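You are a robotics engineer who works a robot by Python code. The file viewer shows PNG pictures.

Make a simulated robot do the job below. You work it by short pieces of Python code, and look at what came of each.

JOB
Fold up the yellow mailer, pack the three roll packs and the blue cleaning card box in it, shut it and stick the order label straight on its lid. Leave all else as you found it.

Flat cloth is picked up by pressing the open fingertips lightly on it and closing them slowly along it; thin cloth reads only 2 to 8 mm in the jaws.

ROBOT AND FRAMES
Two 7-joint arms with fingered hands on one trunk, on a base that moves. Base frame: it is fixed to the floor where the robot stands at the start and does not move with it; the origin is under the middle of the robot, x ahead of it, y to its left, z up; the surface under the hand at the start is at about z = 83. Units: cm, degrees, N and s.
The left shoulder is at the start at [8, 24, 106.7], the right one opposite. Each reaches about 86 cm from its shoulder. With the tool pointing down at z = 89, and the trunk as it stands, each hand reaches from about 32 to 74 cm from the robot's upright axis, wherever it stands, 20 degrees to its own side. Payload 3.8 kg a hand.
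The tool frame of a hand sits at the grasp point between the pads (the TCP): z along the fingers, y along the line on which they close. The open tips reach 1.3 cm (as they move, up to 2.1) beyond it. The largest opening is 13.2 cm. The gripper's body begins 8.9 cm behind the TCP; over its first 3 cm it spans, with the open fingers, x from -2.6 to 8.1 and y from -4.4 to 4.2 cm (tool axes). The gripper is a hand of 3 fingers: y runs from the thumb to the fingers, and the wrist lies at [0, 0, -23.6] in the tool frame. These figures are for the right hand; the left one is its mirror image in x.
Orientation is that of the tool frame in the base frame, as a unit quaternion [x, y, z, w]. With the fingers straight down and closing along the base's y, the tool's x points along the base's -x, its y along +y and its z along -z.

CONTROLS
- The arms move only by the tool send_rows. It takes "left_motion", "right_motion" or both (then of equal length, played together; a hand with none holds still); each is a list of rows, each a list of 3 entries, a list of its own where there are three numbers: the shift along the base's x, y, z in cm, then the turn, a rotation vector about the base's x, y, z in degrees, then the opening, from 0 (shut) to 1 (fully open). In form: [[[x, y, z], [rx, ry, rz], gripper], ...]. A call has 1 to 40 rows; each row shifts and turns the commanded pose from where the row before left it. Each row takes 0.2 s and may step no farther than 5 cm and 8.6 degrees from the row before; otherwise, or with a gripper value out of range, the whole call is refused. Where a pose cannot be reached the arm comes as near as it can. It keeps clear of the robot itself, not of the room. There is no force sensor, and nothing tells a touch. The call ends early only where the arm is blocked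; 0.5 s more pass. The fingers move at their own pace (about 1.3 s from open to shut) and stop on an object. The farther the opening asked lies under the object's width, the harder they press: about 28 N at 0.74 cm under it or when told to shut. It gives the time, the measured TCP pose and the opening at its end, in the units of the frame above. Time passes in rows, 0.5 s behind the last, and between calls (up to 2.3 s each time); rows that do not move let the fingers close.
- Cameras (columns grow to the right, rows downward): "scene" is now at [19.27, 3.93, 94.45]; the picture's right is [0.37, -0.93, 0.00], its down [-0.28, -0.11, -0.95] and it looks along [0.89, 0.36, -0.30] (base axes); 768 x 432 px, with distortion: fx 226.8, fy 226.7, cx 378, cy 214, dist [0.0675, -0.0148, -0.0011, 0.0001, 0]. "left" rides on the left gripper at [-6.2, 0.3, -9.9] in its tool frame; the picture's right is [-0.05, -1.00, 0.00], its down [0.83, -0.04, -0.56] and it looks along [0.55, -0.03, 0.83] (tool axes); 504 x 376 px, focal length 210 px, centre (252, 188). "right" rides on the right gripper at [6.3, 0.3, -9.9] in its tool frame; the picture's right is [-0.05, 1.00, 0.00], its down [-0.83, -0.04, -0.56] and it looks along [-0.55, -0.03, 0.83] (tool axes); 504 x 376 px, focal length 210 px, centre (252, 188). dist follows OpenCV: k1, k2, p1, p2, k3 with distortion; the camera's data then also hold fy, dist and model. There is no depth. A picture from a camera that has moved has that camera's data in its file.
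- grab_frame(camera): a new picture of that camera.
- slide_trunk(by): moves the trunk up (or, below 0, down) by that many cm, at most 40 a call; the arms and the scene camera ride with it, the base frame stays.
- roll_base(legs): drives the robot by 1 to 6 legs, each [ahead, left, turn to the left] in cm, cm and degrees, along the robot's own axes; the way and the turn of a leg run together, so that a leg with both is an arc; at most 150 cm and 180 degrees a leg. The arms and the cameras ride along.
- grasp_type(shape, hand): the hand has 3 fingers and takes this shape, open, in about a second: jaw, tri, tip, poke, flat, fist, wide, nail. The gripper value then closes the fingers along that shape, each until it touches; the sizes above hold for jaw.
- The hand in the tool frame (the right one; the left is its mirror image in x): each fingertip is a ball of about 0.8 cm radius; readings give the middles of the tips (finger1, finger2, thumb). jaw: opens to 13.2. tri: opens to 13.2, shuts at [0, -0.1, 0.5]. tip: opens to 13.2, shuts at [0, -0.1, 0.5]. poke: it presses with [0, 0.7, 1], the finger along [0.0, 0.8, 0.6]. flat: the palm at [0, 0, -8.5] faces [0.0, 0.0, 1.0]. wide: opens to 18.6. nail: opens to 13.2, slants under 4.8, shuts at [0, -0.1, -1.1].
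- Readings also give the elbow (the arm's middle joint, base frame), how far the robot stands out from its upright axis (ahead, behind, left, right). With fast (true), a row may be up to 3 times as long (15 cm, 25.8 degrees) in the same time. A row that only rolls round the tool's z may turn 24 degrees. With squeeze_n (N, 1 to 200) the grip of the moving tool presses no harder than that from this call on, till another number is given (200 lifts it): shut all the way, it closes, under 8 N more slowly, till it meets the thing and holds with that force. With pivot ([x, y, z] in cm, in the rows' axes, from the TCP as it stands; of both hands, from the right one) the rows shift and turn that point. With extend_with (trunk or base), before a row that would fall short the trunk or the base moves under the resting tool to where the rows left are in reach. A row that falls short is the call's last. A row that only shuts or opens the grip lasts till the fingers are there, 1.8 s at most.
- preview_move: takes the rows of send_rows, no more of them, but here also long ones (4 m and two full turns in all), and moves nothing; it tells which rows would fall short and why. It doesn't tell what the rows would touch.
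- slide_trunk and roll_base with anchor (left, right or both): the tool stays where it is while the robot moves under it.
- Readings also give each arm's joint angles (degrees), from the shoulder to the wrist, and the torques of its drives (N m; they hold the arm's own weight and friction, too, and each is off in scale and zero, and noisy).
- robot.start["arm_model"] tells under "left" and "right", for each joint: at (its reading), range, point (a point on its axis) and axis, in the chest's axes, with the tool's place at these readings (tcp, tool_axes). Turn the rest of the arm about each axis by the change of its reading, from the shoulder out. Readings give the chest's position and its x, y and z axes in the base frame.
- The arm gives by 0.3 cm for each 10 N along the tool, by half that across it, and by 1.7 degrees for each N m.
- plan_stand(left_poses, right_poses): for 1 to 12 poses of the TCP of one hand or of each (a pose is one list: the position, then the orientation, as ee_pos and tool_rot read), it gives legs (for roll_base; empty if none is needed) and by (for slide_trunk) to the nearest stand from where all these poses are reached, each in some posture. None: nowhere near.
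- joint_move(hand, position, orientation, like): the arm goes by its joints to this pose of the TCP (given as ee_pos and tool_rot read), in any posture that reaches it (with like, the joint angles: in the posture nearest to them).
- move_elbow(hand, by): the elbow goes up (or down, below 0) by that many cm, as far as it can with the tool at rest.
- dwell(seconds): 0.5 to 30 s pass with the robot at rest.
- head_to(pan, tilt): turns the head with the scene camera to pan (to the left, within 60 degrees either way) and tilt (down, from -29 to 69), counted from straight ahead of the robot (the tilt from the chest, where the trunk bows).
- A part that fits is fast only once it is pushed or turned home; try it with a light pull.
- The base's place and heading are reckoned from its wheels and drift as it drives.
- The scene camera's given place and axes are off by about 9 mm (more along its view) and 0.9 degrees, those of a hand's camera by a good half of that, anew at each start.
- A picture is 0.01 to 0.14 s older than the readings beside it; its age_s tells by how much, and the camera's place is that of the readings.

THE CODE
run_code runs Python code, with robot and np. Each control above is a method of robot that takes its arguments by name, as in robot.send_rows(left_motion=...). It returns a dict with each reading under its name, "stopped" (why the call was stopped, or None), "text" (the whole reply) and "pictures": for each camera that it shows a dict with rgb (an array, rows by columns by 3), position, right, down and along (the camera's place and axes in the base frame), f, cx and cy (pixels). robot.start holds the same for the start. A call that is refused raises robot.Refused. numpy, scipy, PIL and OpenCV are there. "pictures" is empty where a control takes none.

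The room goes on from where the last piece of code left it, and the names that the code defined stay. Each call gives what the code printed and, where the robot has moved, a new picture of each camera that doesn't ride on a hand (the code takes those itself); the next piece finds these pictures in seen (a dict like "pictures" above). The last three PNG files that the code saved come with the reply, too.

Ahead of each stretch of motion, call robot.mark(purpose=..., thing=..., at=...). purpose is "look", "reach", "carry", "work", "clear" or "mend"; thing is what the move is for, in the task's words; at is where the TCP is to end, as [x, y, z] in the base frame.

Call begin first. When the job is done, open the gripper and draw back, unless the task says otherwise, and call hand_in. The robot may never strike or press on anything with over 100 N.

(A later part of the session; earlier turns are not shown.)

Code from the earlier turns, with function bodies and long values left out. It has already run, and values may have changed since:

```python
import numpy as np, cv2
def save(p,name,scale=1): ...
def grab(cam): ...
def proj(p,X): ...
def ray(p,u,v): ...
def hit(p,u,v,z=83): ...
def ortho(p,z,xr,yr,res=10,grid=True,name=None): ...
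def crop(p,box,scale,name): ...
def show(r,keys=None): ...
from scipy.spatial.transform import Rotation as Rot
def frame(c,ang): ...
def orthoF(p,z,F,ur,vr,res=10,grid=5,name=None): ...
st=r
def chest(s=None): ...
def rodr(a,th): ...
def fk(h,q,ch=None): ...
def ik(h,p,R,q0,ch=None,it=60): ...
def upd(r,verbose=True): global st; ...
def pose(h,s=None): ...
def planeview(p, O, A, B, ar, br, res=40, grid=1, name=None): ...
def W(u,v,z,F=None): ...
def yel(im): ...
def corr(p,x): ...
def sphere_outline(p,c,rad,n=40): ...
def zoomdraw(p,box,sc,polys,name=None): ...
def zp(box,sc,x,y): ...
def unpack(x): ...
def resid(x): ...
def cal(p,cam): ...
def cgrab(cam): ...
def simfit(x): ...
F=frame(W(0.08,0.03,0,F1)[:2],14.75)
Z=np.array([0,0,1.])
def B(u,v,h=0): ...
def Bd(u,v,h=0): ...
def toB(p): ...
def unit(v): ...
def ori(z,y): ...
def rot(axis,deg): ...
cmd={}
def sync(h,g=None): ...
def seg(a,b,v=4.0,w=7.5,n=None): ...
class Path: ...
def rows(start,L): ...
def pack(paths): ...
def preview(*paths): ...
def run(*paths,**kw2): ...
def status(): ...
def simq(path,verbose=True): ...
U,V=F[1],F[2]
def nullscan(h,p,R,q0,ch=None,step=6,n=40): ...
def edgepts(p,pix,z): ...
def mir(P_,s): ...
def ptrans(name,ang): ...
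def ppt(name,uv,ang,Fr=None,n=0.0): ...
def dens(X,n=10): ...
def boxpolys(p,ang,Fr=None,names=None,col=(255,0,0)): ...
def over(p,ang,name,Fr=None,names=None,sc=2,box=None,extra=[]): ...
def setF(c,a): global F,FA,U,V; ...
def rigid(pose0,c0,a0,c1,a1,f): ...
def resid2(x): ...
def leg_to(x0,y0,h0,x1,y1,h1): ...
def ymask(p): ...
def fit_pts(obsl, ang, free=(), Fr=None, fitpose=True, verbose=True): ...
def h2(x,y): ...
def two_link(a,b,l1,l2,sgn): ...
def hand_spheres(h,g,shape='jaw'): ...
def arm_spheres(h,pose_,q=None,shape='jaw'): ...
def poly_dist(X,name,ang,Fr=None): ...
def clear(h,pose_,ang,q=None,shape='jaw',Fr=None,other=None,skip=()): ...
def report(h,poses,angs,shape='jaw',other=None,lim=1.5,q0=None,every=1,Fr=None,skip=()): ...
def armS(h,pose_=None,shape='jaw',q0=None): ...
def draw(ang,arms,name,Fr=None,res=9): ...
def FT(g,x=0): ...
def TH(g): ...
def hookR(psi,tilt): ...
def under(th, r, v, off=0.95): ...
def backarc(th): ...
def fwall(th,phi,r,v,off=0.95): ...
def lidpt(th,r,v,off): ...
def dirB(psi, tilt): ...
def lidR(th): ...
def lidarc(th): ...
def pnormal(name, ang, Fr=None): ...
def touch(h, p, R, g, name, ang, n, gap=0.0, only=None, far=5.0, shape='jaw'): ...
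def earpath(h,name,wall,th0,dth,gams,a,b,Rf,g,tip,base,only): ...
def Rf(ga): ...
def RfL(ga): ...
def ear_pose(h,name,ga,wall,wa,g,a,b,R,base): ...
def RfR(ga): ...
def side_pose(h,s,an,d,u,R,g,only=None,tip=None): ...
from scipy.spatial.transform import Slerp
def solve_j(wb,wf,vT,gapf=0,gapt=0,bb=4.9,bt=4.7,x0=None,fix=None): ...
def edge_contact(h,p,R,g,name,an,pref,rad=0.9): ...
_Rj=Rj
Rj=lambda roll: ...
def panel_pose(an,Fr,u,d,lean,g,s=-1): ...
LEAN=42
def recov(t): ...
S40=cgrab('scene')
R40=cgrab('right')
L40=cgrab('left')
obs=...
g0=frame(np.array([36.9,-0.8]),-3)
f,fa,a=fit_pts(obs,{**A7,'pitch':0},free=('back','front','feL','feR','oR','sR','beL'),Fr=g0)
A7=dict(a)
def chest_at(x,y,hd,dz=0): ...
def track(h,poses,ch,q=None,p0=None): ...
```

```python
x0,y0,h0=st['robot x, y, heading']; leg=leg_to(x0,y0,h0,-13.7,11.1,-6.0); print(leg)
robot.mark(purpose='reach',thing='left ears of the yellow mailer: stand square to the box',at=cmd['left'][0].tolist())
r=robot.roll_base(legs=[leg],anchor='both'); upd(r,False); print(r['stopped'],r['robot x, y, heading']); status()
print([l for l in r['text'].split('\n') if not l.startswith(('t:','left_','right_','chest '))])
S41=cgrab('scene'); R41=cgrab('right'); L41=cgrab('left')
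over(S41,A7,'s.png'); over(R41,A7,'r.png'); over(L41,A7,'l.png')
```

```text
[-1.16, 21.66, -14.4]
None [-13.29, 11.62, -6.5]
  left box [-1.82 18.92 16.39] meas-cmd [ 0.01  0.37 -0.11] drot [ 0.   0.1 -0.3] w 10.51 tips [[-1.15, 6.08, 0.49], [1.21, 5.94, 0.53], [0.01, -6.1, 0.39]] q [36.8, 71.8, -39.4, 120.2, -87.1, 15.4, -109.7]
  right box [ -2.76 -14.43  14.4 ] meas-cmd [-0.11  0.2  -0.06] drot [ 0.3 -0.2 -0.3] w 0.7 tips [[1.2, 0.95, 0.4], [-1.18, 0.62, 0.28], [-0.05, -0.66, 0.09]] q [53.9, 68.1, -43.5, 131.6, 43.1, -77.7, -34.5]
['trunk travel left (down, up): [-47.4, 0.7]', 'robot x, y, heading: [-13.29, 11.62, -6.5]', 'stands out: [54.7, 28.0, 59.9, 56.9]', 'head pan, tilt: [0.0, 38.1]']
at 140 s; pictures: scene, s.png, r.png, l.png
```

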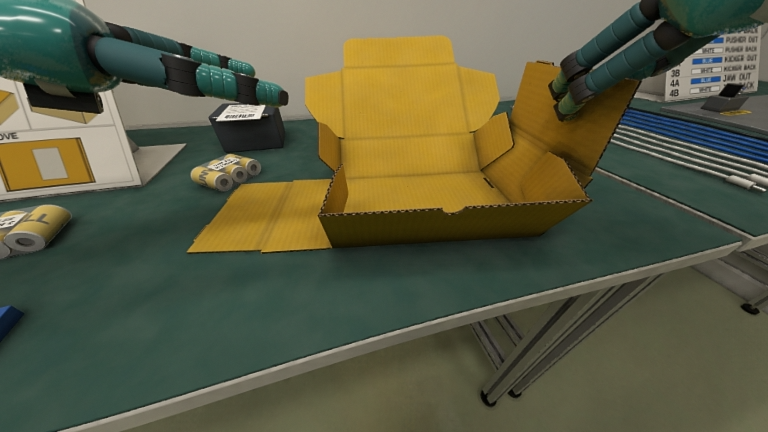

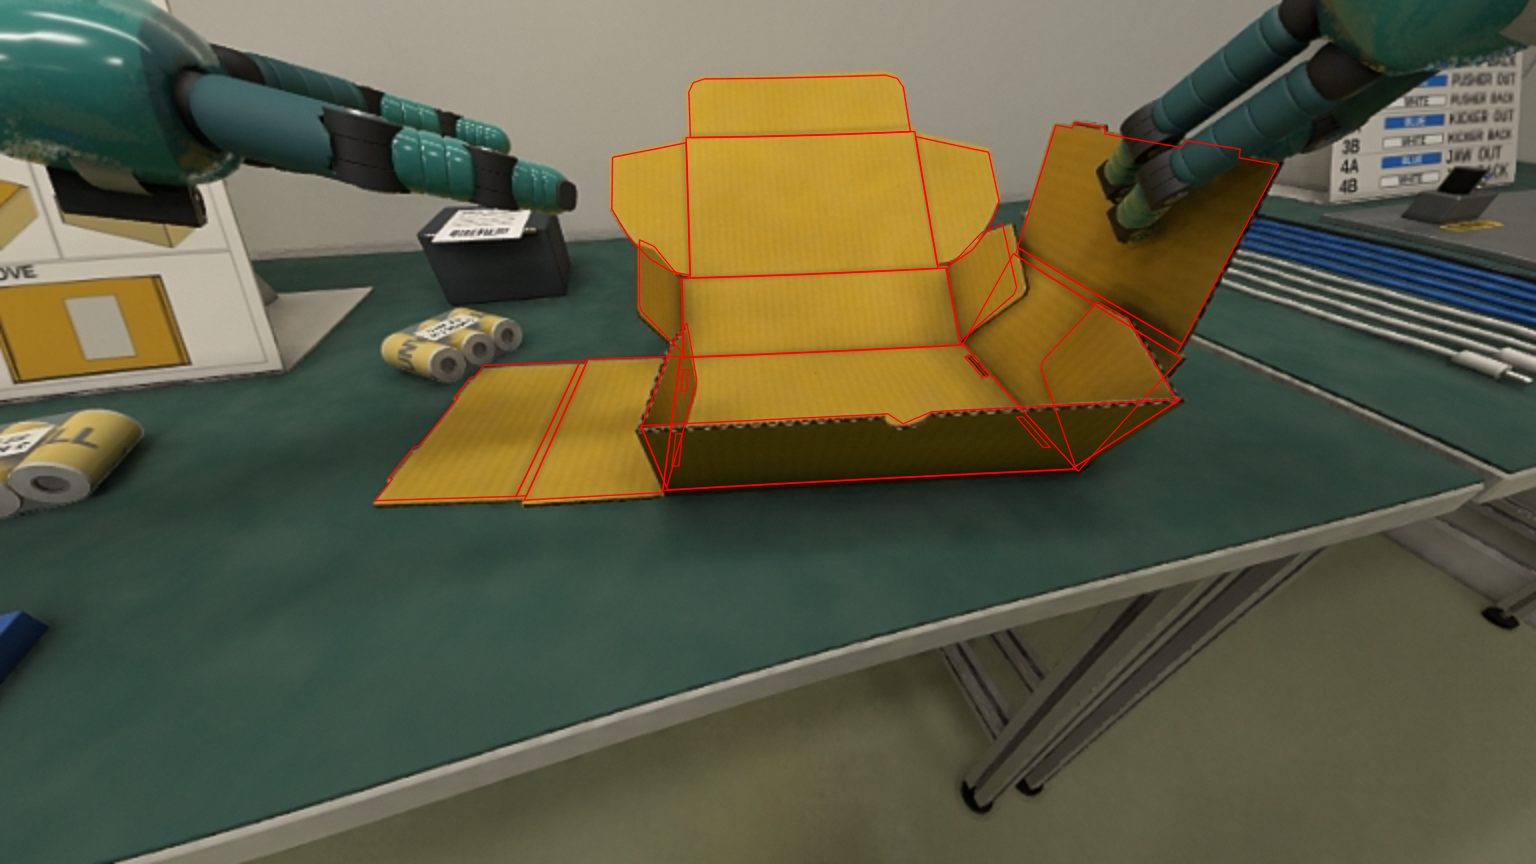

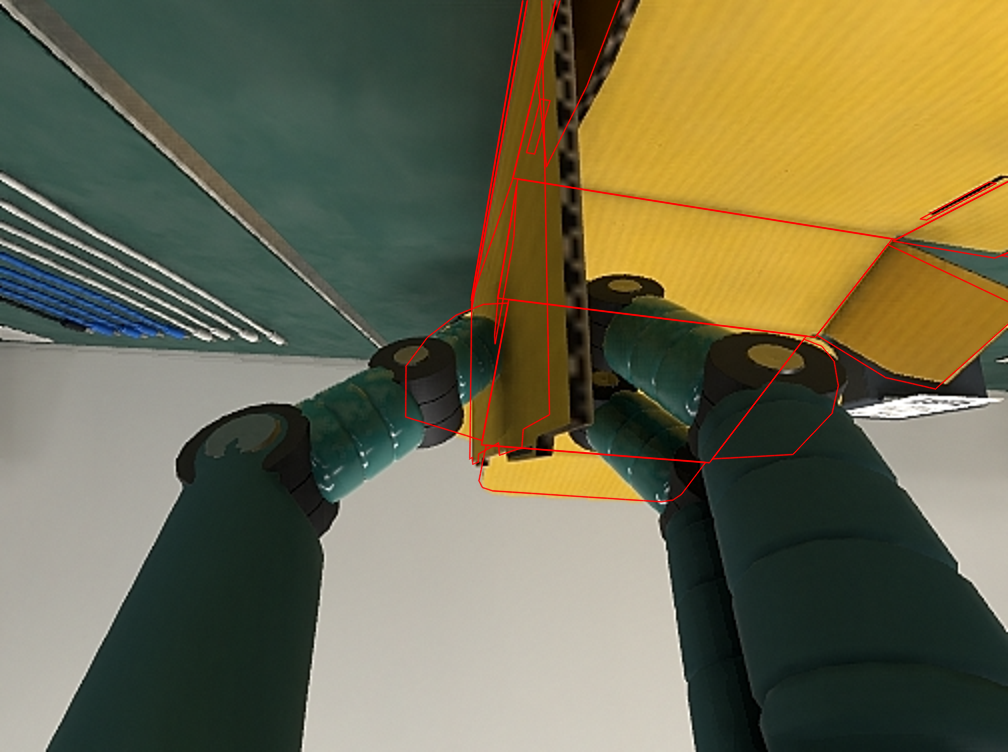

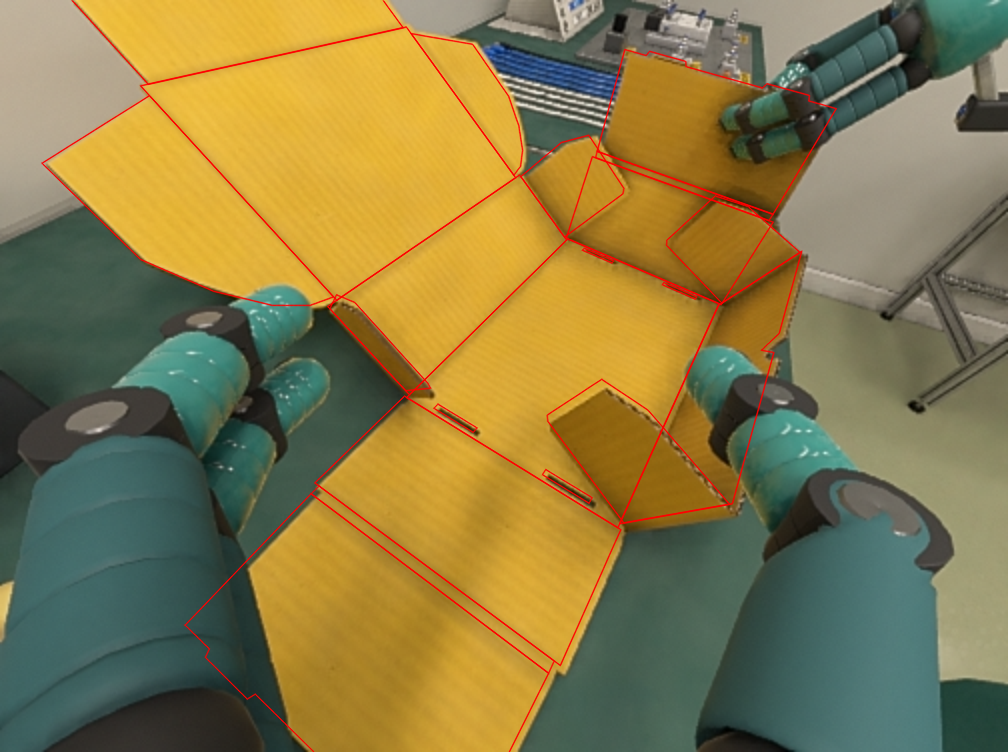

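```python
sync('left',0.8); sync('right',0.0)
obs=[(S41,'iL',(-7.88,29.87),h2(374,503)),(S41,'iL',(7.88,29.87),h2(480,366)),(S41,'front',(-16.4656,12.8),h2(637,430)),(S41,'front',(-16.4656,-12.8),h2(1183,400)),(S41,'front',(-8.33,-12.9),h2(1077,471)),
 (S41,'lid',(32.881,11.9978),h2(685,136)),(S41,'lid',(32.881,-11.9978),h2(917,131)),(S41,'beL',(14.7086,20.833),h2(639,240)),(S41,'beR',(14.7086,-20.833),h2(1012,224)),(S41,'oL',(-8.534,21.28),h2(524,505)),
 (S41,'oR',(-8.534,-21.28),h2(1185,360)),(S41,'iR',(-7.88,-29.87),h2(1282,163)),(S41,'iR',(7.88,-29.87),h2(1055,124)),
 (L41,'base',(-6.17,12.47),h2(594,504)),(L41,'base',(-2.76,12.47),h2(547,478)),(L41,'base',(2.76,12.47),h2(478,433)),(L41,'oL',(-8.534,21.28),h2(563,674)),(L41,'oL',(8.534,21.28),h2(318,487)),
 (L41,'feL',(-14.7086,20.833),h2(606,390)),(L41,'iR',(7.88,-29.87),h2(622,57)),(L41,'iR',(-7.88,-29.87),h2(840,107)),(L41,'front',(-16.4656,-12.8),h2(807,256)),(L41,'wL',(29.8188,19.2768),h2(47,162)),(L41,'front',(-16.4656,12.8),h2(738,514))]
f,fa,a=fit_pts(obs,A7,free=('back','front','feL','oR','sR','beL','beR'))
setF(f[0][:2],fa); A6=dict(a); print(F[0],fa); status()
Rj=lambda roll: _Rj(roll,76,-80)
J=[];x=np.array([6,10,0.85,-2.])
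for wb,ro,vT in ((36,-3,10.6),(45,-2,10.6),(54,0,10.6),(62,2,10.5)):
    ps,an,x=solve_j(wb,67,vT,x0=x,fix=(0.9,ro)); J.append((ps,an))
for wb,wf,vT,x0 in ((69,67,10.4,[0.1,10,.95,6]),(74,74,10.3,[0.1,9.9,.75,8]),(80,80,10.2,[0.1,9.5,.55,8.5]),(85,85,10.2,[0.1,9.1,.37,9]),(89,89,10.2,[0.1,8.8,.24,10]),(92,92,10.2,[0.2,8.5,.15,11])):
    ps,an,x=solve_j(wb,wf,vT,x0=np.array(x0)); J.append((ps,an))
```

```text
du,dv,da [-0.33  0.08 -0.1 ] {'back': np.float64(36.0), 'front': np.float64(66.9), 'feL': np.float64(100.4), 'oR': np.float64(77.7), 'sR': np.float64(16.8), 'beL': np.float64(74.4), 'beR': np.float64(81.1)} res [-2.1  0.4  0.6  0.3  0.1  0.6  0.8  2.4 -1.2  0.8 -0.   0.1 -0.7 -0.5
  0.   0.2 -0.   0.6 -1.6 -0.8 -0.6  0.5 -0.3  1.5  0.5  0.7 -0.1 -0.2
  0.1 -1.5 -0.1 -0.2  0.6 -1.6 -0.4 -0.6 -1.2 -1.3  2.9 -3.2  0.5  1.7
 -0.3 -1.1 -1.9  0.7  0.7 -2. ]
[36.43658378 -0.31921784  0.        ] -2.927826608403986
  left box [-1.52 18.84 16.39] meas-cmd [0. 0. 0.] drot [0. 0. 0.] w 10.51 tips [[-1.15, 6.08, 0.49], [1.21, 5.94, 0.53], [0.01, -6.1, 0.39]] q [36.8, 71.8, -39.4, 120.2, -87.1, 15.4, -109.7]
  right box [ -2.41 -14.51  14.4 ] meas-cmd [0. 0. 0.] drot [0. 0. 0.] w 0.7 tips [[1.2, 0.95, 0.4], [-1.18, 0.62, 0.28], [-0.05, -0.66, 0.09]] q [53.9, 68.1, -43.5, 131.6, 43.1, -77.7, -34.5]
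36 67 TCP [ 6.4  10.09] g 0.9 roll -3 [ 0.    4.9  -2.08] [ 2.82  8.03 -2.06]
45 67 TCP [ 4.9  10.53] g 0.9 roll -2 [ 0.    4.9  -2.08] [ 1.81  8.03 -1.58]
54 67 TCP [ 3.32 10.61] g 0.9 roll 0 [ 0.    4.9  -2.08] [ 0.97  7.98 -1.58]
62 67 TCP [ 1.95 10.41] g 0.9 roll 2 [ 0.    4.9  -2.25] [ 0.53  6.97 -1.89]
69 67 TCP [0.13 9.85] g 1.12 roll 4.9 [ 0.    4.9  -2.47] [-0.    4.7  -2.62]
74 74 TCP [0.15 9.67] g 0.81 roll 5.7 [ 0.    4.9  -2.43] [ 0.    4.7  -2.42]
80 80 TCP [-0.11  9.34] g 0.54 roll 6.2 [-0.   4.9 -2.7] [ 0.    4.7  -2.21]
85 85 TCP [-0.23  9.02] g 0.36 roll 6.7 [ 0.    4.9  -2.83] [ 0.    4.7  -2.14]
89 89 TCP [-0.25  8.71] g 0.22 roll 7.4 [ 0.    4.9  -2.89] [ 0.    4.7  -2.21]
92 92 TCP [-0.24  8.43] g 0.12 roll 8.1 [-0.    4.9  -2.94] [-0.    4.7  -2.28]
at 140 s; pictures: none, as the robot has not moved
```

```python
J=[];x=np.array([6,10,0.85,-2.])
for wb,ro,vT in ((36,-3,10.6),(45,-2,10.6),(54,-1,10.6),(62,0,10.5),(70,1.5,10.4)):
    ps,an,x=solve_j(wb,67,vT,x0=x,fix=(0.85,ro)); J.append(((ps[0]-0.08*Z,ps[1],ps[2]),an))
pl=Path('left'); pl.curve([B(3,15,15),J[0][0][0]+Bd(1.4,0.5,3.0),J[0][0][0]+Bd(0.8,0.1,1.0)],J[0][0][1],0.85,v=3.2)
n1=len(pl.L)
for j in J: pl.to(*j[0],n=1)
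angs=[A6]*n1+[j[1] for j in J]
pr=Path('right'); pr.to(None,rot(Z,-11)@cmd['right'][1],0,n=3); pr.wait(len(pl.L)-3)
q=report('left',pl.L,angs,lim=1.5,other=armS('right',cmd['right']))
preview(pl,pr)
```

```text
36 67 TCP [ 6.53 10.1 ] g 0.85 roll -3 [ 0.    4.9  -2.09] [ 3.14  8.03 -2.41]
45 67 TCP [ 5.04 10.54] g 0.85 roll -2 [ 0.    4.9  -2.09] [ 2.08  8.03 -1.9 ]
54 67 TCP [ 3.48 10.73] g 0.85 roll -1 [ 0.    4.9  -2.09] [ 1.27  8.02 -1.44]
62 67 TCP [ 2.11 10.64] g 0.85 roll 0 [ 0.    4.9  -2.09] [ 0.98  7.33 -1.73]
70 67 TCP [ 0.74 10.31] g 0.85 roll 1.5 [ 0.    4.9  -2.26] [ 0.5   6.05 -2.07]
0 [ 0.5 17.1 15.7] q [39, 65, -38, 113, -75, 21, -125]  {}
1 [ 2.5 15.4 15. ] q [41, 57, -36, 104, -69, 29, -136]  {}
2 [ 4.5 13.8 14.1] q [44, 51, -35, 95, -65, 37, -145]  {}
3 [ 6.3 12.1 13. ] q [47, 45, -34, 85, -61, 44, -153]  {}
4 [ 7.3 10.7 11. ] q [49, 39, -34, 75, -59, 50, -161]  {'beL': (1.05, 'f2m')}
5 [ 6.5 10.6 10. ] q [48, 39, -34, 76, -59, 49, -161]  {'beL': (-0.19, 'f2m')}
6 [ 5.  10.6 10.5] q [46, 41, -34, 81, -60, 47, -160]  {'beL': (-0.19, 'f2m')}
7 [ 3.5 10.6 10.7] q [44, 42, -34, 86, -61, 45, -159]  {'feL': (1.05, 'thd'), 'beL': (-0.18, 'f2m')}
8 [ 2.1 10.5 10.6] q [42, 43, -35, 90, -62, 44, -158]  {'feL': (0.76, 'thd'), 'beL': (-0.2, 'f2m')}
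9 [ 0.7 10.4 10.2] q [40, 44, -35, 93, -63, 42, -159]  {'feL': (0.29, 'thm'), 'beL': (-0.22, 'f2m')}
10 rows: every row is in reach
left fingertips at the last pose, as now bent (base frame): [[43.9, 9.9, 94.5], [43.8, 10.5, 92.2], [31.8, 8.9, 93.1]]
right fingertips at the last pose, as now bent (base frame): [[32.6, -13.8, 96.3], [34.3, -14.0, 98.0], [33.2, -15.4, 97.4]]
at 140 s; pictures: scene
```

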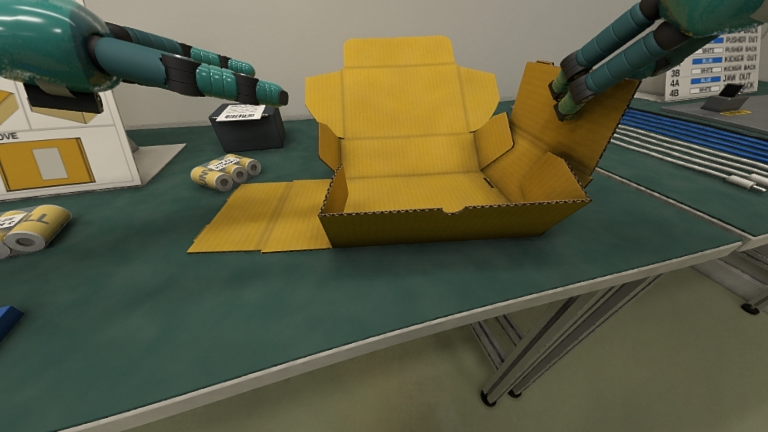

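```python
robot.mark(purpose='work',thing='back wall of the yellow mailer: pull it upright by its ear',at=pl.L[-1][0].tolist())
run(pl,pr)
S42=cgrab('scene'); R42=cgrab('right'); L42=cgrab('left')
over(S42,angs[-1],'s.png'); over(L42,angs[-1],'l.png')
```

```text
t 142.6 rows 10 stopped: None
  left box [ 0.92 10.33 10.32] meas-cmd [ 0.17 -0.07  0.09] drot [ 0.3 -0.2 -0.2] w 11.16 tips [[-1.17, 6.42, 0.51], [1.21, 6.4, 0.47], [-0.03, -6.48, 0.37]] q [40.1, 43.4, -33.6, 92.5, -64.2, 43.4, -158.2]
  right box [ -2.42 -14.48  14.33] meas-cmd [-0.01  0.03 -0.07] drot [-0.1  0.   0. ] w 0.63 tips [[1.18, 0.69, 0.27], [-1.16, 0.68, 0.29], [0.0, -0.75, 0.16]] q [56.5, 62.5, -45.3, 131.7, 38.3, -89.7, -24.2]
at 143 s; pictures: scene, s.png, l.png
```

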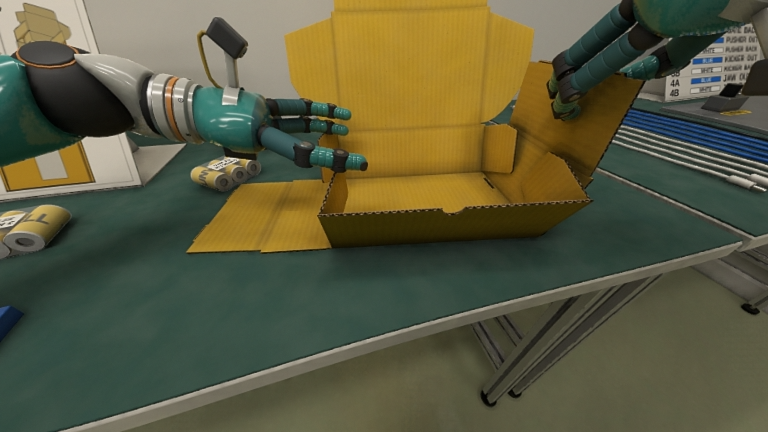

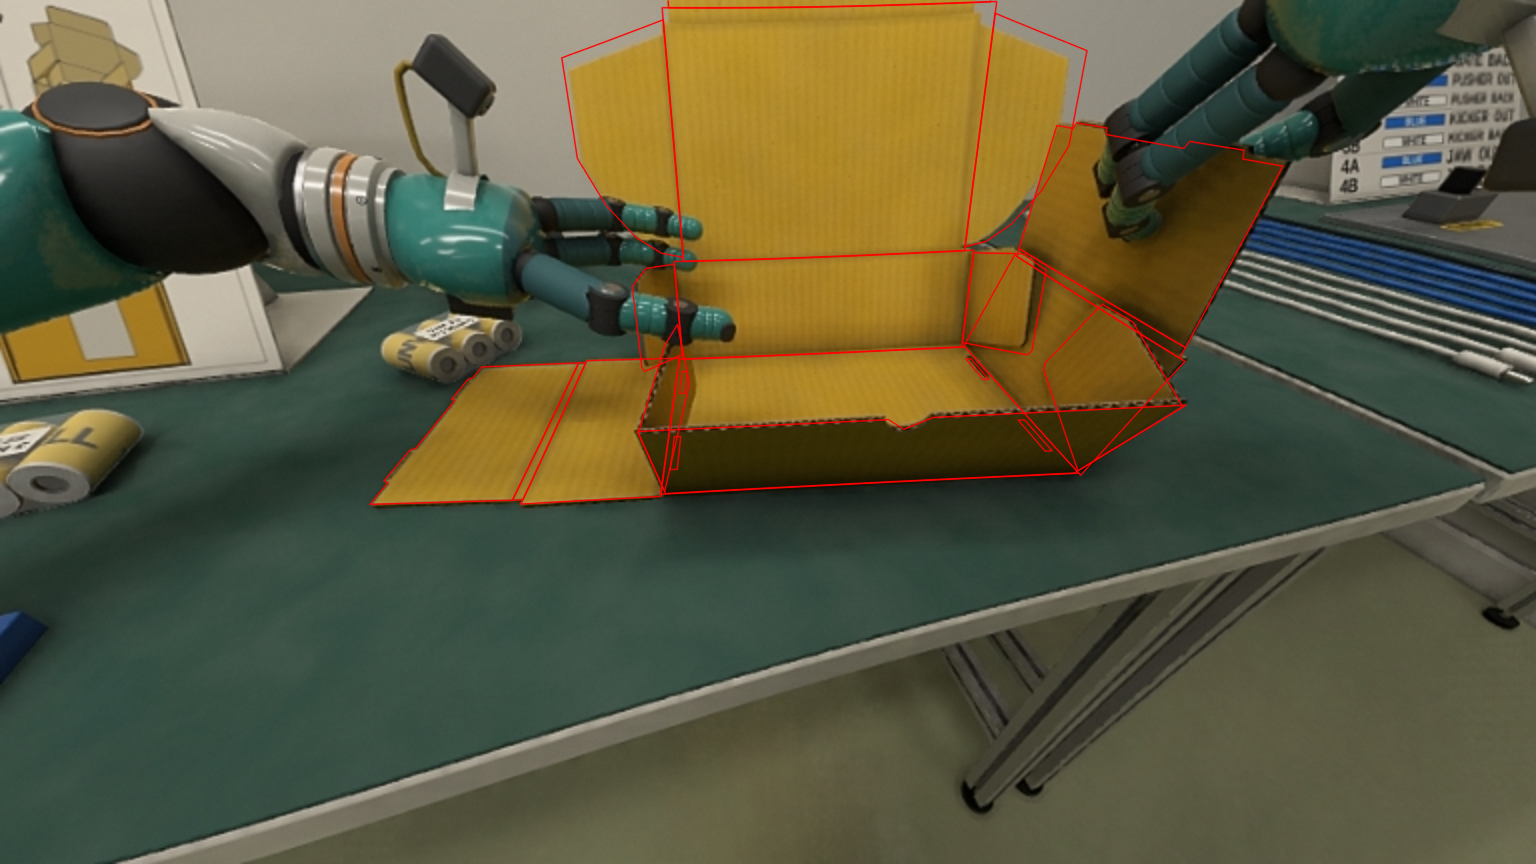

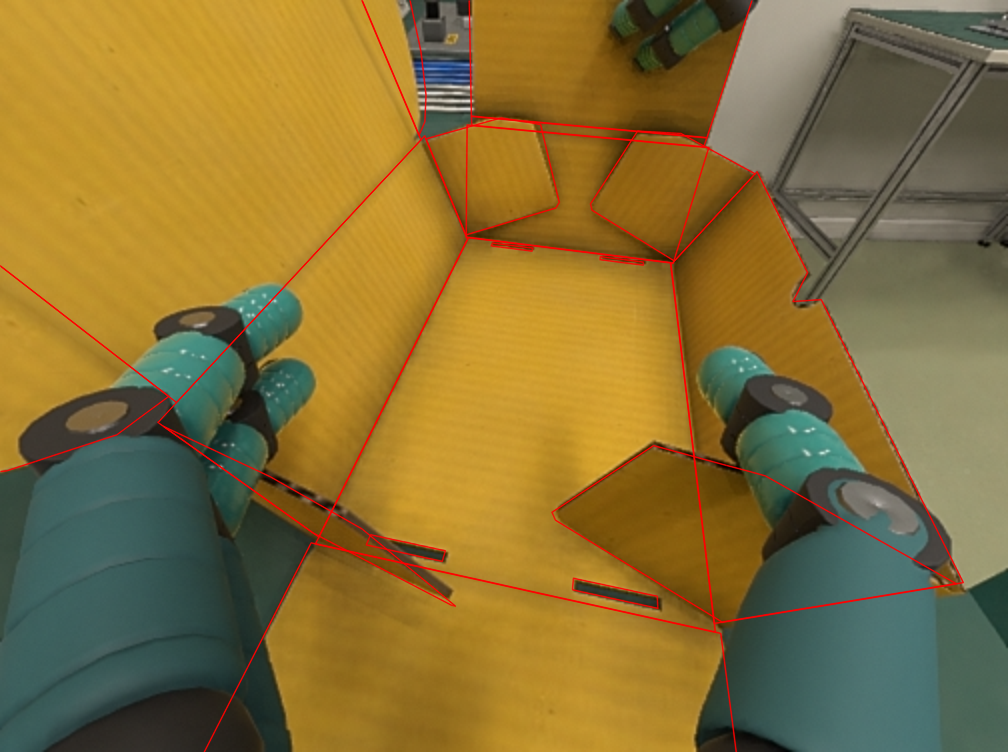

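```python
obs=[(S42,'wL',(29.8188,19.2768),h2(570,70)),(S42,'wR',(29.8188,-19.2768),h2(1067,60)),(S42,'front',(-16.4656,12.8),h2(637,431)),(S42,'front',(-16.4656,-12.8),h2(1184,401)),(S42,'iL',(-7.88,29.87),h2(373,504)),
 (L42,'beL',(14.7086,20.833),h2(451,597)),(L42,'beL',(15.9134,18.3732),h2(340,510)),(L42,'feL',(-14.7086,20.833),h2(655,444)),(L42,'feL',(-8.85,20.72),h2(554,515)),
 (L42,'base',(-6.17,12.47),h2(659,604)),(L42,'base',(-2.76,12.47),h2(574,585)),(L42,'base',(2.76,12.47),h2(445,556)),(L42,'base',(8.33,-13),h2(468,237)),(L42,'base',(-8.33,-13),h2(673,262)),(L42,'front',(-16.4656,-12.8),h2(757,173)),(L42,'back',(16.5,-12.8),h2(424,139))]
f,fa,a=fit_pts(obs,{**A6,'back':67},free=('back','front','feL','beL','lid'))
A6=dict(a); p,R=pose('left')[:2]
print(np.round(edge_contact('left',p,R,0.85,'beL',A6,'f2'),2),np.round(edge_contact('left',p,R,0.85,'feL',A6,'th'),2))
```

```text
du,dv,da [-0.03  0.05  0.21] {'back': np.float64(82.2), 'front': np.float64(67.2), 'feL': np.float64(101.1), 'beL': np.float64(71.6), 'lid': np.float64(-24.8)} res [ -1.9   0.6   2.4   2.9  -0.1   0.2   0.3   1.5  -2.7   0.9 -10.5  -8.6
   0.5   2.9  -0.2  -0.   -0.4  -0.1   0.   -0.6   0.2  -0.1  -0.1   0.6
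  -0.3   0.6  -1.5   0.6  -0.6  -1.   11.   -3.6]
[ 0.62  2.54 -1.6 ] [ 0.5   6.21 -2.07]
at 143 s; pictures: none, as the robot has not moved
```

```python
ob2=[o for i,o in enumerate(obs) if i!=5]
f,fa,a=fit_pts(ob2,{**A6,'back':69,'lid':1,'beL':74},free=('back','front','feL','beL','lid'))
A6=dict(a)
print(np.round(edge_contact('left',p,R,0.85,'beL',A6,'f2'),2),np.round(edge_contact('left',p,R,0.85,'feL',A6,'th'),2))
over(L42,a,'l.png',Fr=f,sc=4,box=(60,150,300,330)); over(S42,a,'s.png',Fr=f,sc=4,box=(260,0,620,260))
```

```text
du,dv,da [-0.03  0.05  0.21] {'back': np.float64(81.3), 'front': np.float64(67.2), 'feL': np.float64(101.1), 'beL': np.float64(72.9), 'lid': np.float64(-23.8)} res [-1.8  0.6  2.   2.9 -0.1  0.3  0.2  1.5 -2.7  0.9 -0.4 -0.3 -0.1 -0.
 -0.4 -0.1 -0.  -0.6  0.1 -0.1 -0.2  0.6 -0.4  0.6 -1.5  0.6 -0.6 -1.
 10.2 -3.5]
[ 0.58  2.68 -1.6 ] [ 0.5   6.22 -2.07]
at 143 s; pictures: l.png, s.png
```

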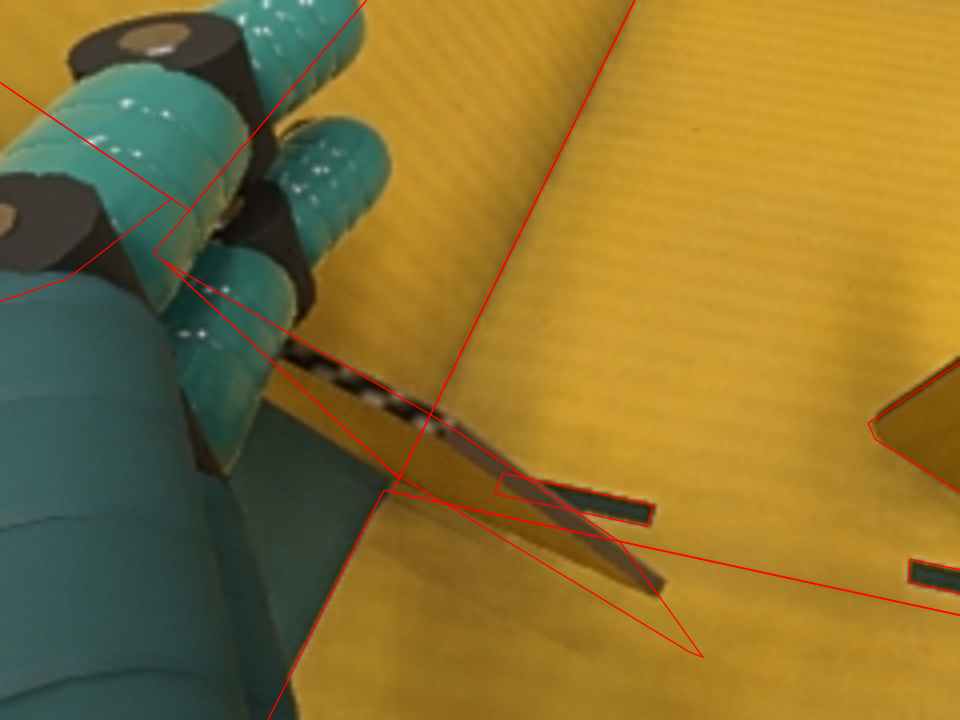

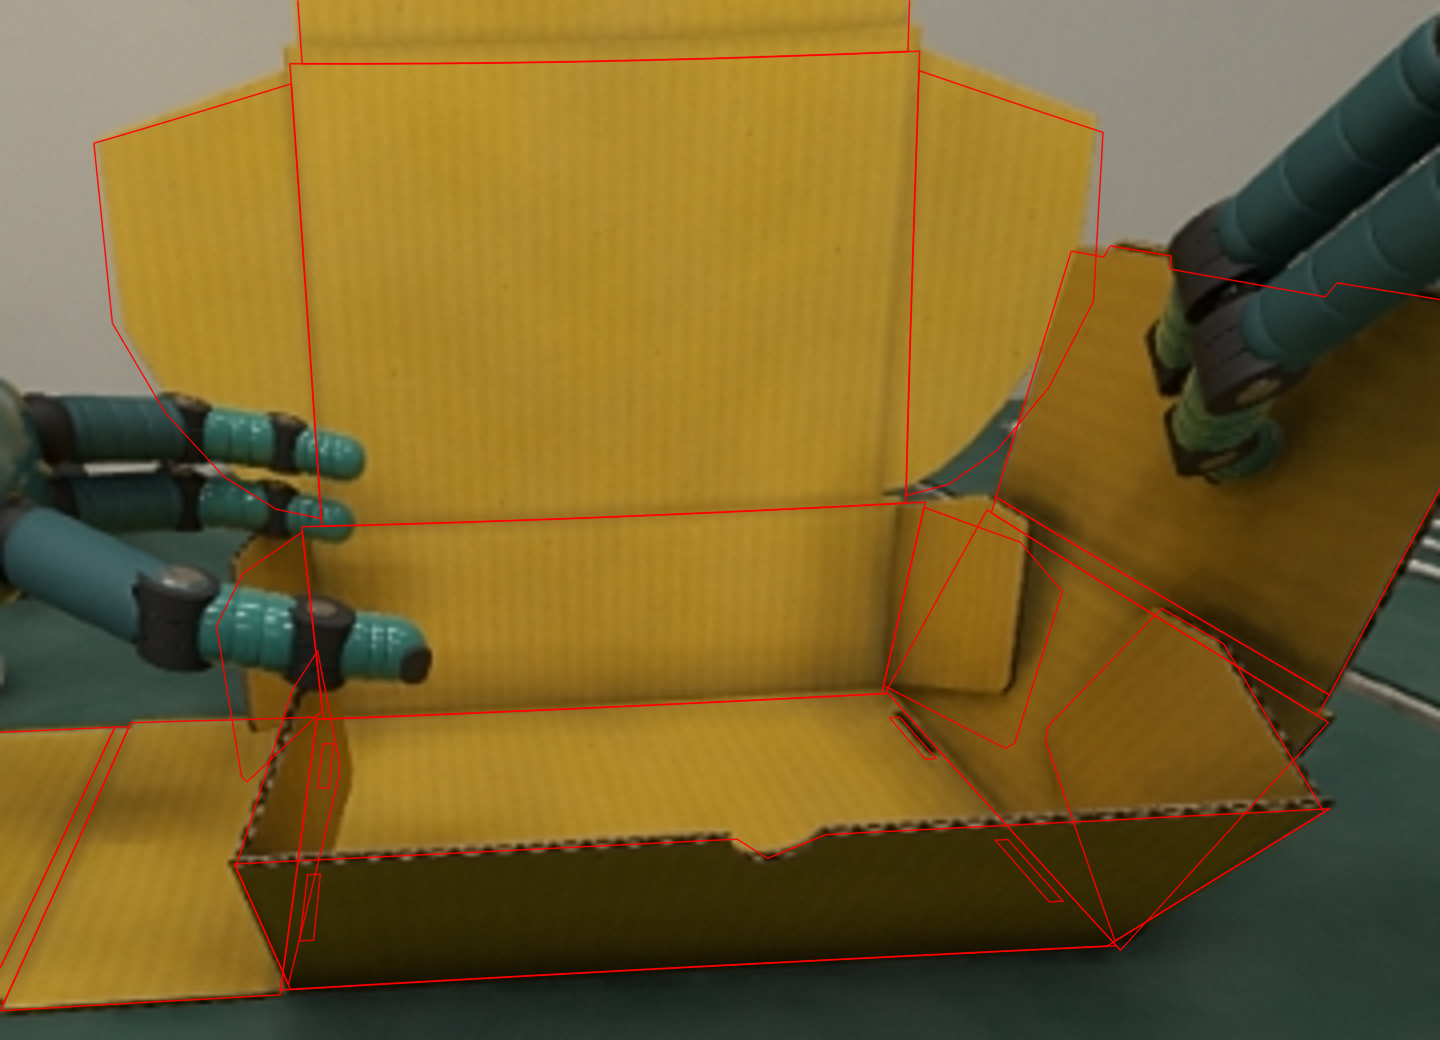

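```python
obs[5]=(L42,'beL',(8.85,20.72),h2(451,597)); obs[6]=(L42,'beL',(14.7086,20.833),h2(340,510))
f,fa,a=fit_pts(obs,{**A6,'back':69,'lid':1,'beL':74},free=('back','front','feL','beL','lid'))
A6=dict(a)
print(np.round(edge_contact('left',p,R,0.85,'beL',A6,'f2'),2),np.round(edge_contact('left',p,R,0.85,'feL',A6,'th'),2))
J=[]
def solve_j2(wb,wf,vT,x0,gap=-0.05): return solve_j(wb,wf,vT,gapf=gap,gapt=gap,bb=5.05,bt=4.8,x0=np.array(x0))
for wb,wf,vT,x0 in ((76,67,10.3,[-.5,9.8,.85,4]),(80,73,10.2,[-.3,9.6,.7,5]),(83,79,10.2,[0,9.3,.5,6]),(86,84,10.2,[0,9.0,.35,7]),(88.5,88.5,10.2,[0,8.7,.24,7.5])):
    ps,an,x=solve_j2(wb,wf,vT,x0); J.append((ps,an))
```

```text
du,dv,da [-0.07  0.03 -0.03] {'back': np.float64(65.9), 'front': np.float64(67.3), 'feL': np.float64(101.1), 'beL': np.float64(75.8), 'lid': np.float64(-1.7)} res [-0.  -0.2  0.7  1.7 -0.4  0.1  0.7  2.  -2.4  0.3  0.3 -0.5  0.   0.5
 -0.4 -0.  -0.5 -0.2 -0.1 -0.5 -0.  -0.2 -0.1  0.3  0.3  0.5 -0.8  0.7
  0.2 -0.8 -2.8 -0.2]
[-0.2   5.4  -2.43] [ 0.51  6.2  -2.07]
76 67 TCP [-0.58  9.73] g 0.89 roll 4.4 [-0.05  5.05 -2.26] [-0.05  4.8  -2.41]
80 73 TCP [-0.6  9.5] g 0.66 roll 4.4 [-0.05  5.05 -2.51] [-0.05  4.8  -2.24]
83 79 TCP [-0.56  9.26] g 0.48 roll 5.1 [-0.05  5.05 -2.61] [-0.05  4.8  -2.19]
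86 84 TCP [-0.47  8.99] g 0.35 roll 6.0 [-0.05  5.05 -2.67] [-0.05  4.8  -2.14]
88.5 88.5 TCP [-0.34  8.71] g 0.23 roll 7.4 [-0.05  5.05 -2.89] [-0.05  4.8  -2.09]
at 143 s; pictures: none, as the robot has not moved
```

```python
J=[]
for wb,wf,vT,x0 in ((74,67,10.3,[-.5,9.8,.9,4]),(79,73,10.2,[-.3,9.6,.7,5]),(83,79,10.2,[0,9.3,.5,6]),(86.5,85,10.2,[0,9.0,.35,7])):
    ps,an,x=solve_j(wb,wf,vT,gapf=-0.2,gapt=-0.15,bb=5.1,bt=4.9,x0=np.array(x0)); J.append((ps,an))
pl=Path('left')
pl.to(J[0][0][0],J[0][0][1],0.85,n=2)
for j in J[1:]: pl.to(*j[0],n=2)
robot.mark(purpose='work',thing='front and back wall of the yellow mailer: hold them upright by the left ears',at=pl.L[-1][0].tolist())
run(pl)
S43=cgrab('scene'); R43=cgrab('right'); L43=cgrab('left')
over(S43,J[-1][1],'s.png'); over(L43,J[-1][1],'l.png')
```

```text
74 67 TCP [-0.35  9.67] g 0.91 roll 4.4 [-0.2   5.1  -2.42] [-0.15  4.9  -2.4 ]
79 73 TCP [-0.48  9.42] g 0.66 roll 4.3 [-0.2   5.1  -2.51] [-0.15  4.9  -2.4 ]
83 79 TCP [-0.53  9.14] g 0.46 roll 4.7 [-0.2   5.1  -2.74] [-0.15  4.9  -2.18]
86.5 85 TCP [-0.41  8.81] g 0.31 roll 5.9 [-0.2  5.1 -2.8] [-0.15  4.9  -2.12]
t 144.7 rows 8 stopped: None
  left box [-0.34 10.15  9.  ] meas-cmd [ 0.08 -0.05  0.19] drot [ 0.2  0.  -0.1] w 4.57 tips [[-1.22, 2.98, 0.5], [1.24, 2.98, 0.55], [-0.02, -3.27, 0.43]] q [37.9, 42.8, -33.5, 94.0, -66.0, 42.5, -162.5]
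  right box [ -2.43 -14.48  14.29] meas-cmd [-0.02  0.03 -0.11] drot [-0.1  0.   0. ] w 0.63 tips [[1.18, 0.69, 0.27], [-1.16, 0.68, 0.29], [0.0, -0.75, 0.16]] q [56.5, 62.5, -45.4, 131.7, 38.3, -89.7, -24.2]
at 145 s; pictures: scene, s.png, l.png
```

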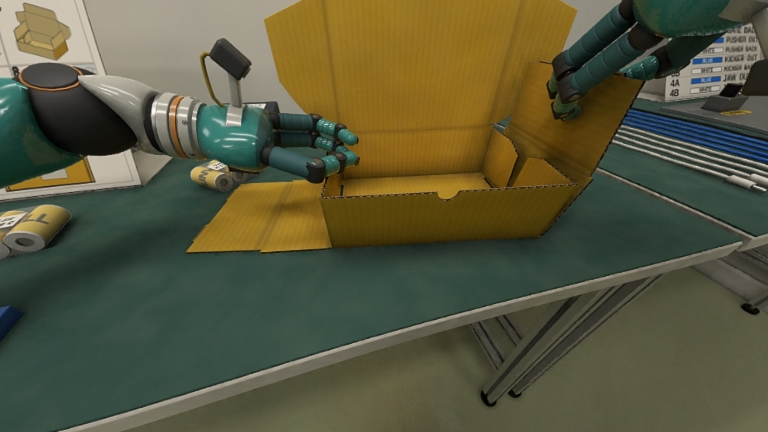

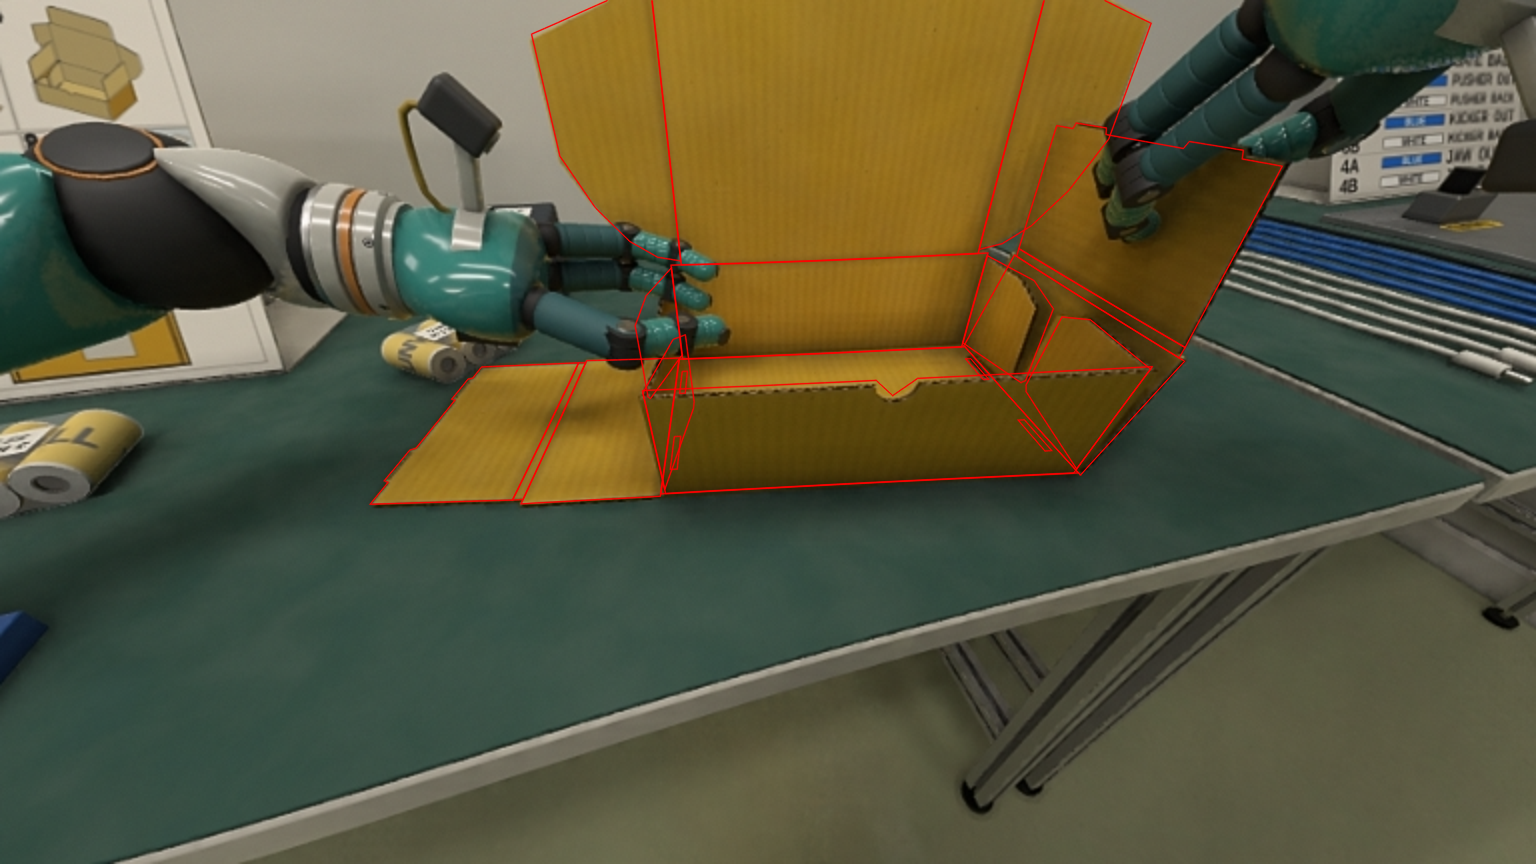

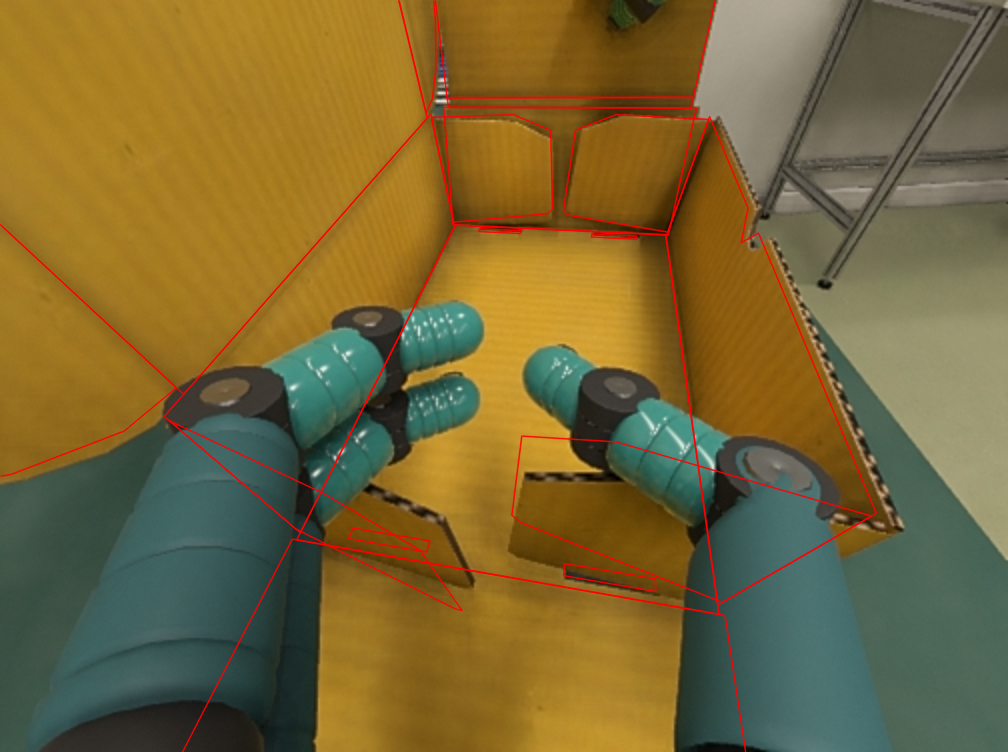

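```python
def show_fit(obs,ang,free,**k):
    f,fa,a=fit_pts(obs,ang,free=free,**k); return f,fa,a
obs=[(S43,'wL',(29.8188,19.2768),h2(532,37)),(S43,'wR',(29.8188,-19.2768),h2(1151,23)),(S43,'front',(-16.4656,12.8),h2(641,397)),(S43,'front',(-16.4656,-12.8),h2(1154,369)),(S43,'iL',(-7.88,29.87),h2(373,504)),
 (L43,'beL',(8.85,20.72),h2(472,583)),(L43,'beL',(14.7086,20.833),h2(446,520)),(L43,'feL',(-14.7086,20.833),h2(525,476)),(L43,'feL',(-8.85,20.72),h2(510,552)),
 (L43,'base',(8.33,-13),h2(454,224)),(L43,'base',(-8.33,-13),h2(667,235)),(L43,'front',(-16.4656,-12.8),h2(716,118)),(L43,'front',(-16.4656,12.8),h2(900,528)),(L43,'back',(16.5,-12.8),h2(431,116)),
 (L43,'beR',(14.7086,-20.833),h2(551,132)),(L43,'beR',(8.85,-20.72),h2(552,212)),(L43,'feR',(-14.7086,-20.833),h2(577,131)),(L43,'feR',(-8.85,-20.72),h2(565,211)),(S43,'oR',(-8.534,-21.28),h2(1185,360)),(S43,'iR',(-7.88,-29.87),h2(1284,165))]
f,fa,a=fit_pts(obs,J[-1][1],free=('back','front','feL','beL','lid','oR','sR'))
A6=dict(a); p,R=pose('left')[:2]
print(np.round(edge_contact('left',p,R,0.32,'beL',A6,'f2'),2),np.round(edge_contact('left',p,R,0.36,'feL',A6,'th'),2))
```

```text
du,dv,da [-0.09  0.12  0.16] {'back': np.float64(87.1), 'front': np.float64(82.8), 'feL': np.float64(91.8), 'beL': np.float64(83.2), 'lid': np.float64(-2.4), 'oR': np.float64(77.1), 'sR': np.float64(16.9)} res [-2.3 -1.8 -0.7 -0.1 -1.  -0.6  0.7  0.8 -3.5  1.1  1.4  1.5 -0.4 -0.8
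 -1.1 -0.1 -0.9 -0.2  0.4  1.  -0.4  0.4 -0.2 -0.3 -0.1 -3.7  0.4 -0.7
  0.4 -0.1 -0.3  0.6  1.7 -2.8  0.3 -0.7 -0.4  0.8  0.1  0.6]
[-0.13  4.91 -2.18] [ 0.08  4.12 -3.14]
at 145 s; pictures: none, as the robot has not moved
```

```python
setF(f[0][:2],fa)
pL,RL,_=cmd['left']
RL2=ori(RL[:,2],RL[:,1]*np.cos(np.radians(2.5))-RL[:,0]*np.sin(np.radians(2.5)))
pl=Path('left'); pl.to(pL+Bd(0.12,0,-0.33),RL2,0.235,n=3); pl.wait(1)
an={**A6,'oR':88,'sR':18}
ps=panel_pose(an,F,-2.2,14.0,LEAN,0); print(toB(ps[0]),np.degrees(Rot.from_matrix(ps[1]@cmd['right'][1].T).as_rotvec())@np.array([U,V,Z]).T, toB(panel_pose(A6,F,-2.2,14.0,LEAN,0)[0]),toB(cmd['right'][0]))
p0=panel_pose(A6,F,-2.2,14.0,LEAN,0)
pr=Path('right'); pr.wait(1); pr.to(cmd['right'][0]+ps[0]-p0[0],ps[1]@p0[1].T@cmd['right'][1],0,n=3)
robot.mark(purpose='work',thing='walls of the yellow mailer: set them upright',at=pl.L[-1][0].tolist())
run(pl,pr)
S44=cgrab('scene'); R44=cgrab('right'); L44=cgrab('left')
an.update(back=89.5,front=89.5,feR=90,beR=90)
over(S44,an,'s.png'); over(L44,an,'l.png')
```

```text
[ -2.46765224 -11.70234048  14.27540183] [-10.27101895   0.2184827    0.06458321] [ -2.46765224 -14.49173652  14.29667025] [ -2.36049717 -14.62442659  14.4       ]
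t 146.3 rows 4 stopped: None
  left box [ 0.   10.04  8.98] meas-cmd [ 0.18 -0.04  0.5 ] drot [ 0.1  0.2 -0.2] w 3.02 tips [[-1.24, 2.29, 0.45], [1.18, 2.36, 0.47], [0.0, -2.53, 0.46]] q [37.9, 42.2, -33.0, 93.2, -65.9, 43.4, -165.5]
  right box [ -2.31 -11.83  14.38] meas-cmd [0.06 0.01 0.  ] drot [-0.   0.1 -0.2] w 0.62 tips [[1.18, 0.69, 0.27], [-1.16, 0.68, 0.29], [0.0, -0.75, 0.16]] q [64.9, 52.6, -55.0, 129.5, 31.7, -104.6, -25.2]
at 146 s; pictures: scene, s.png, l.png
```

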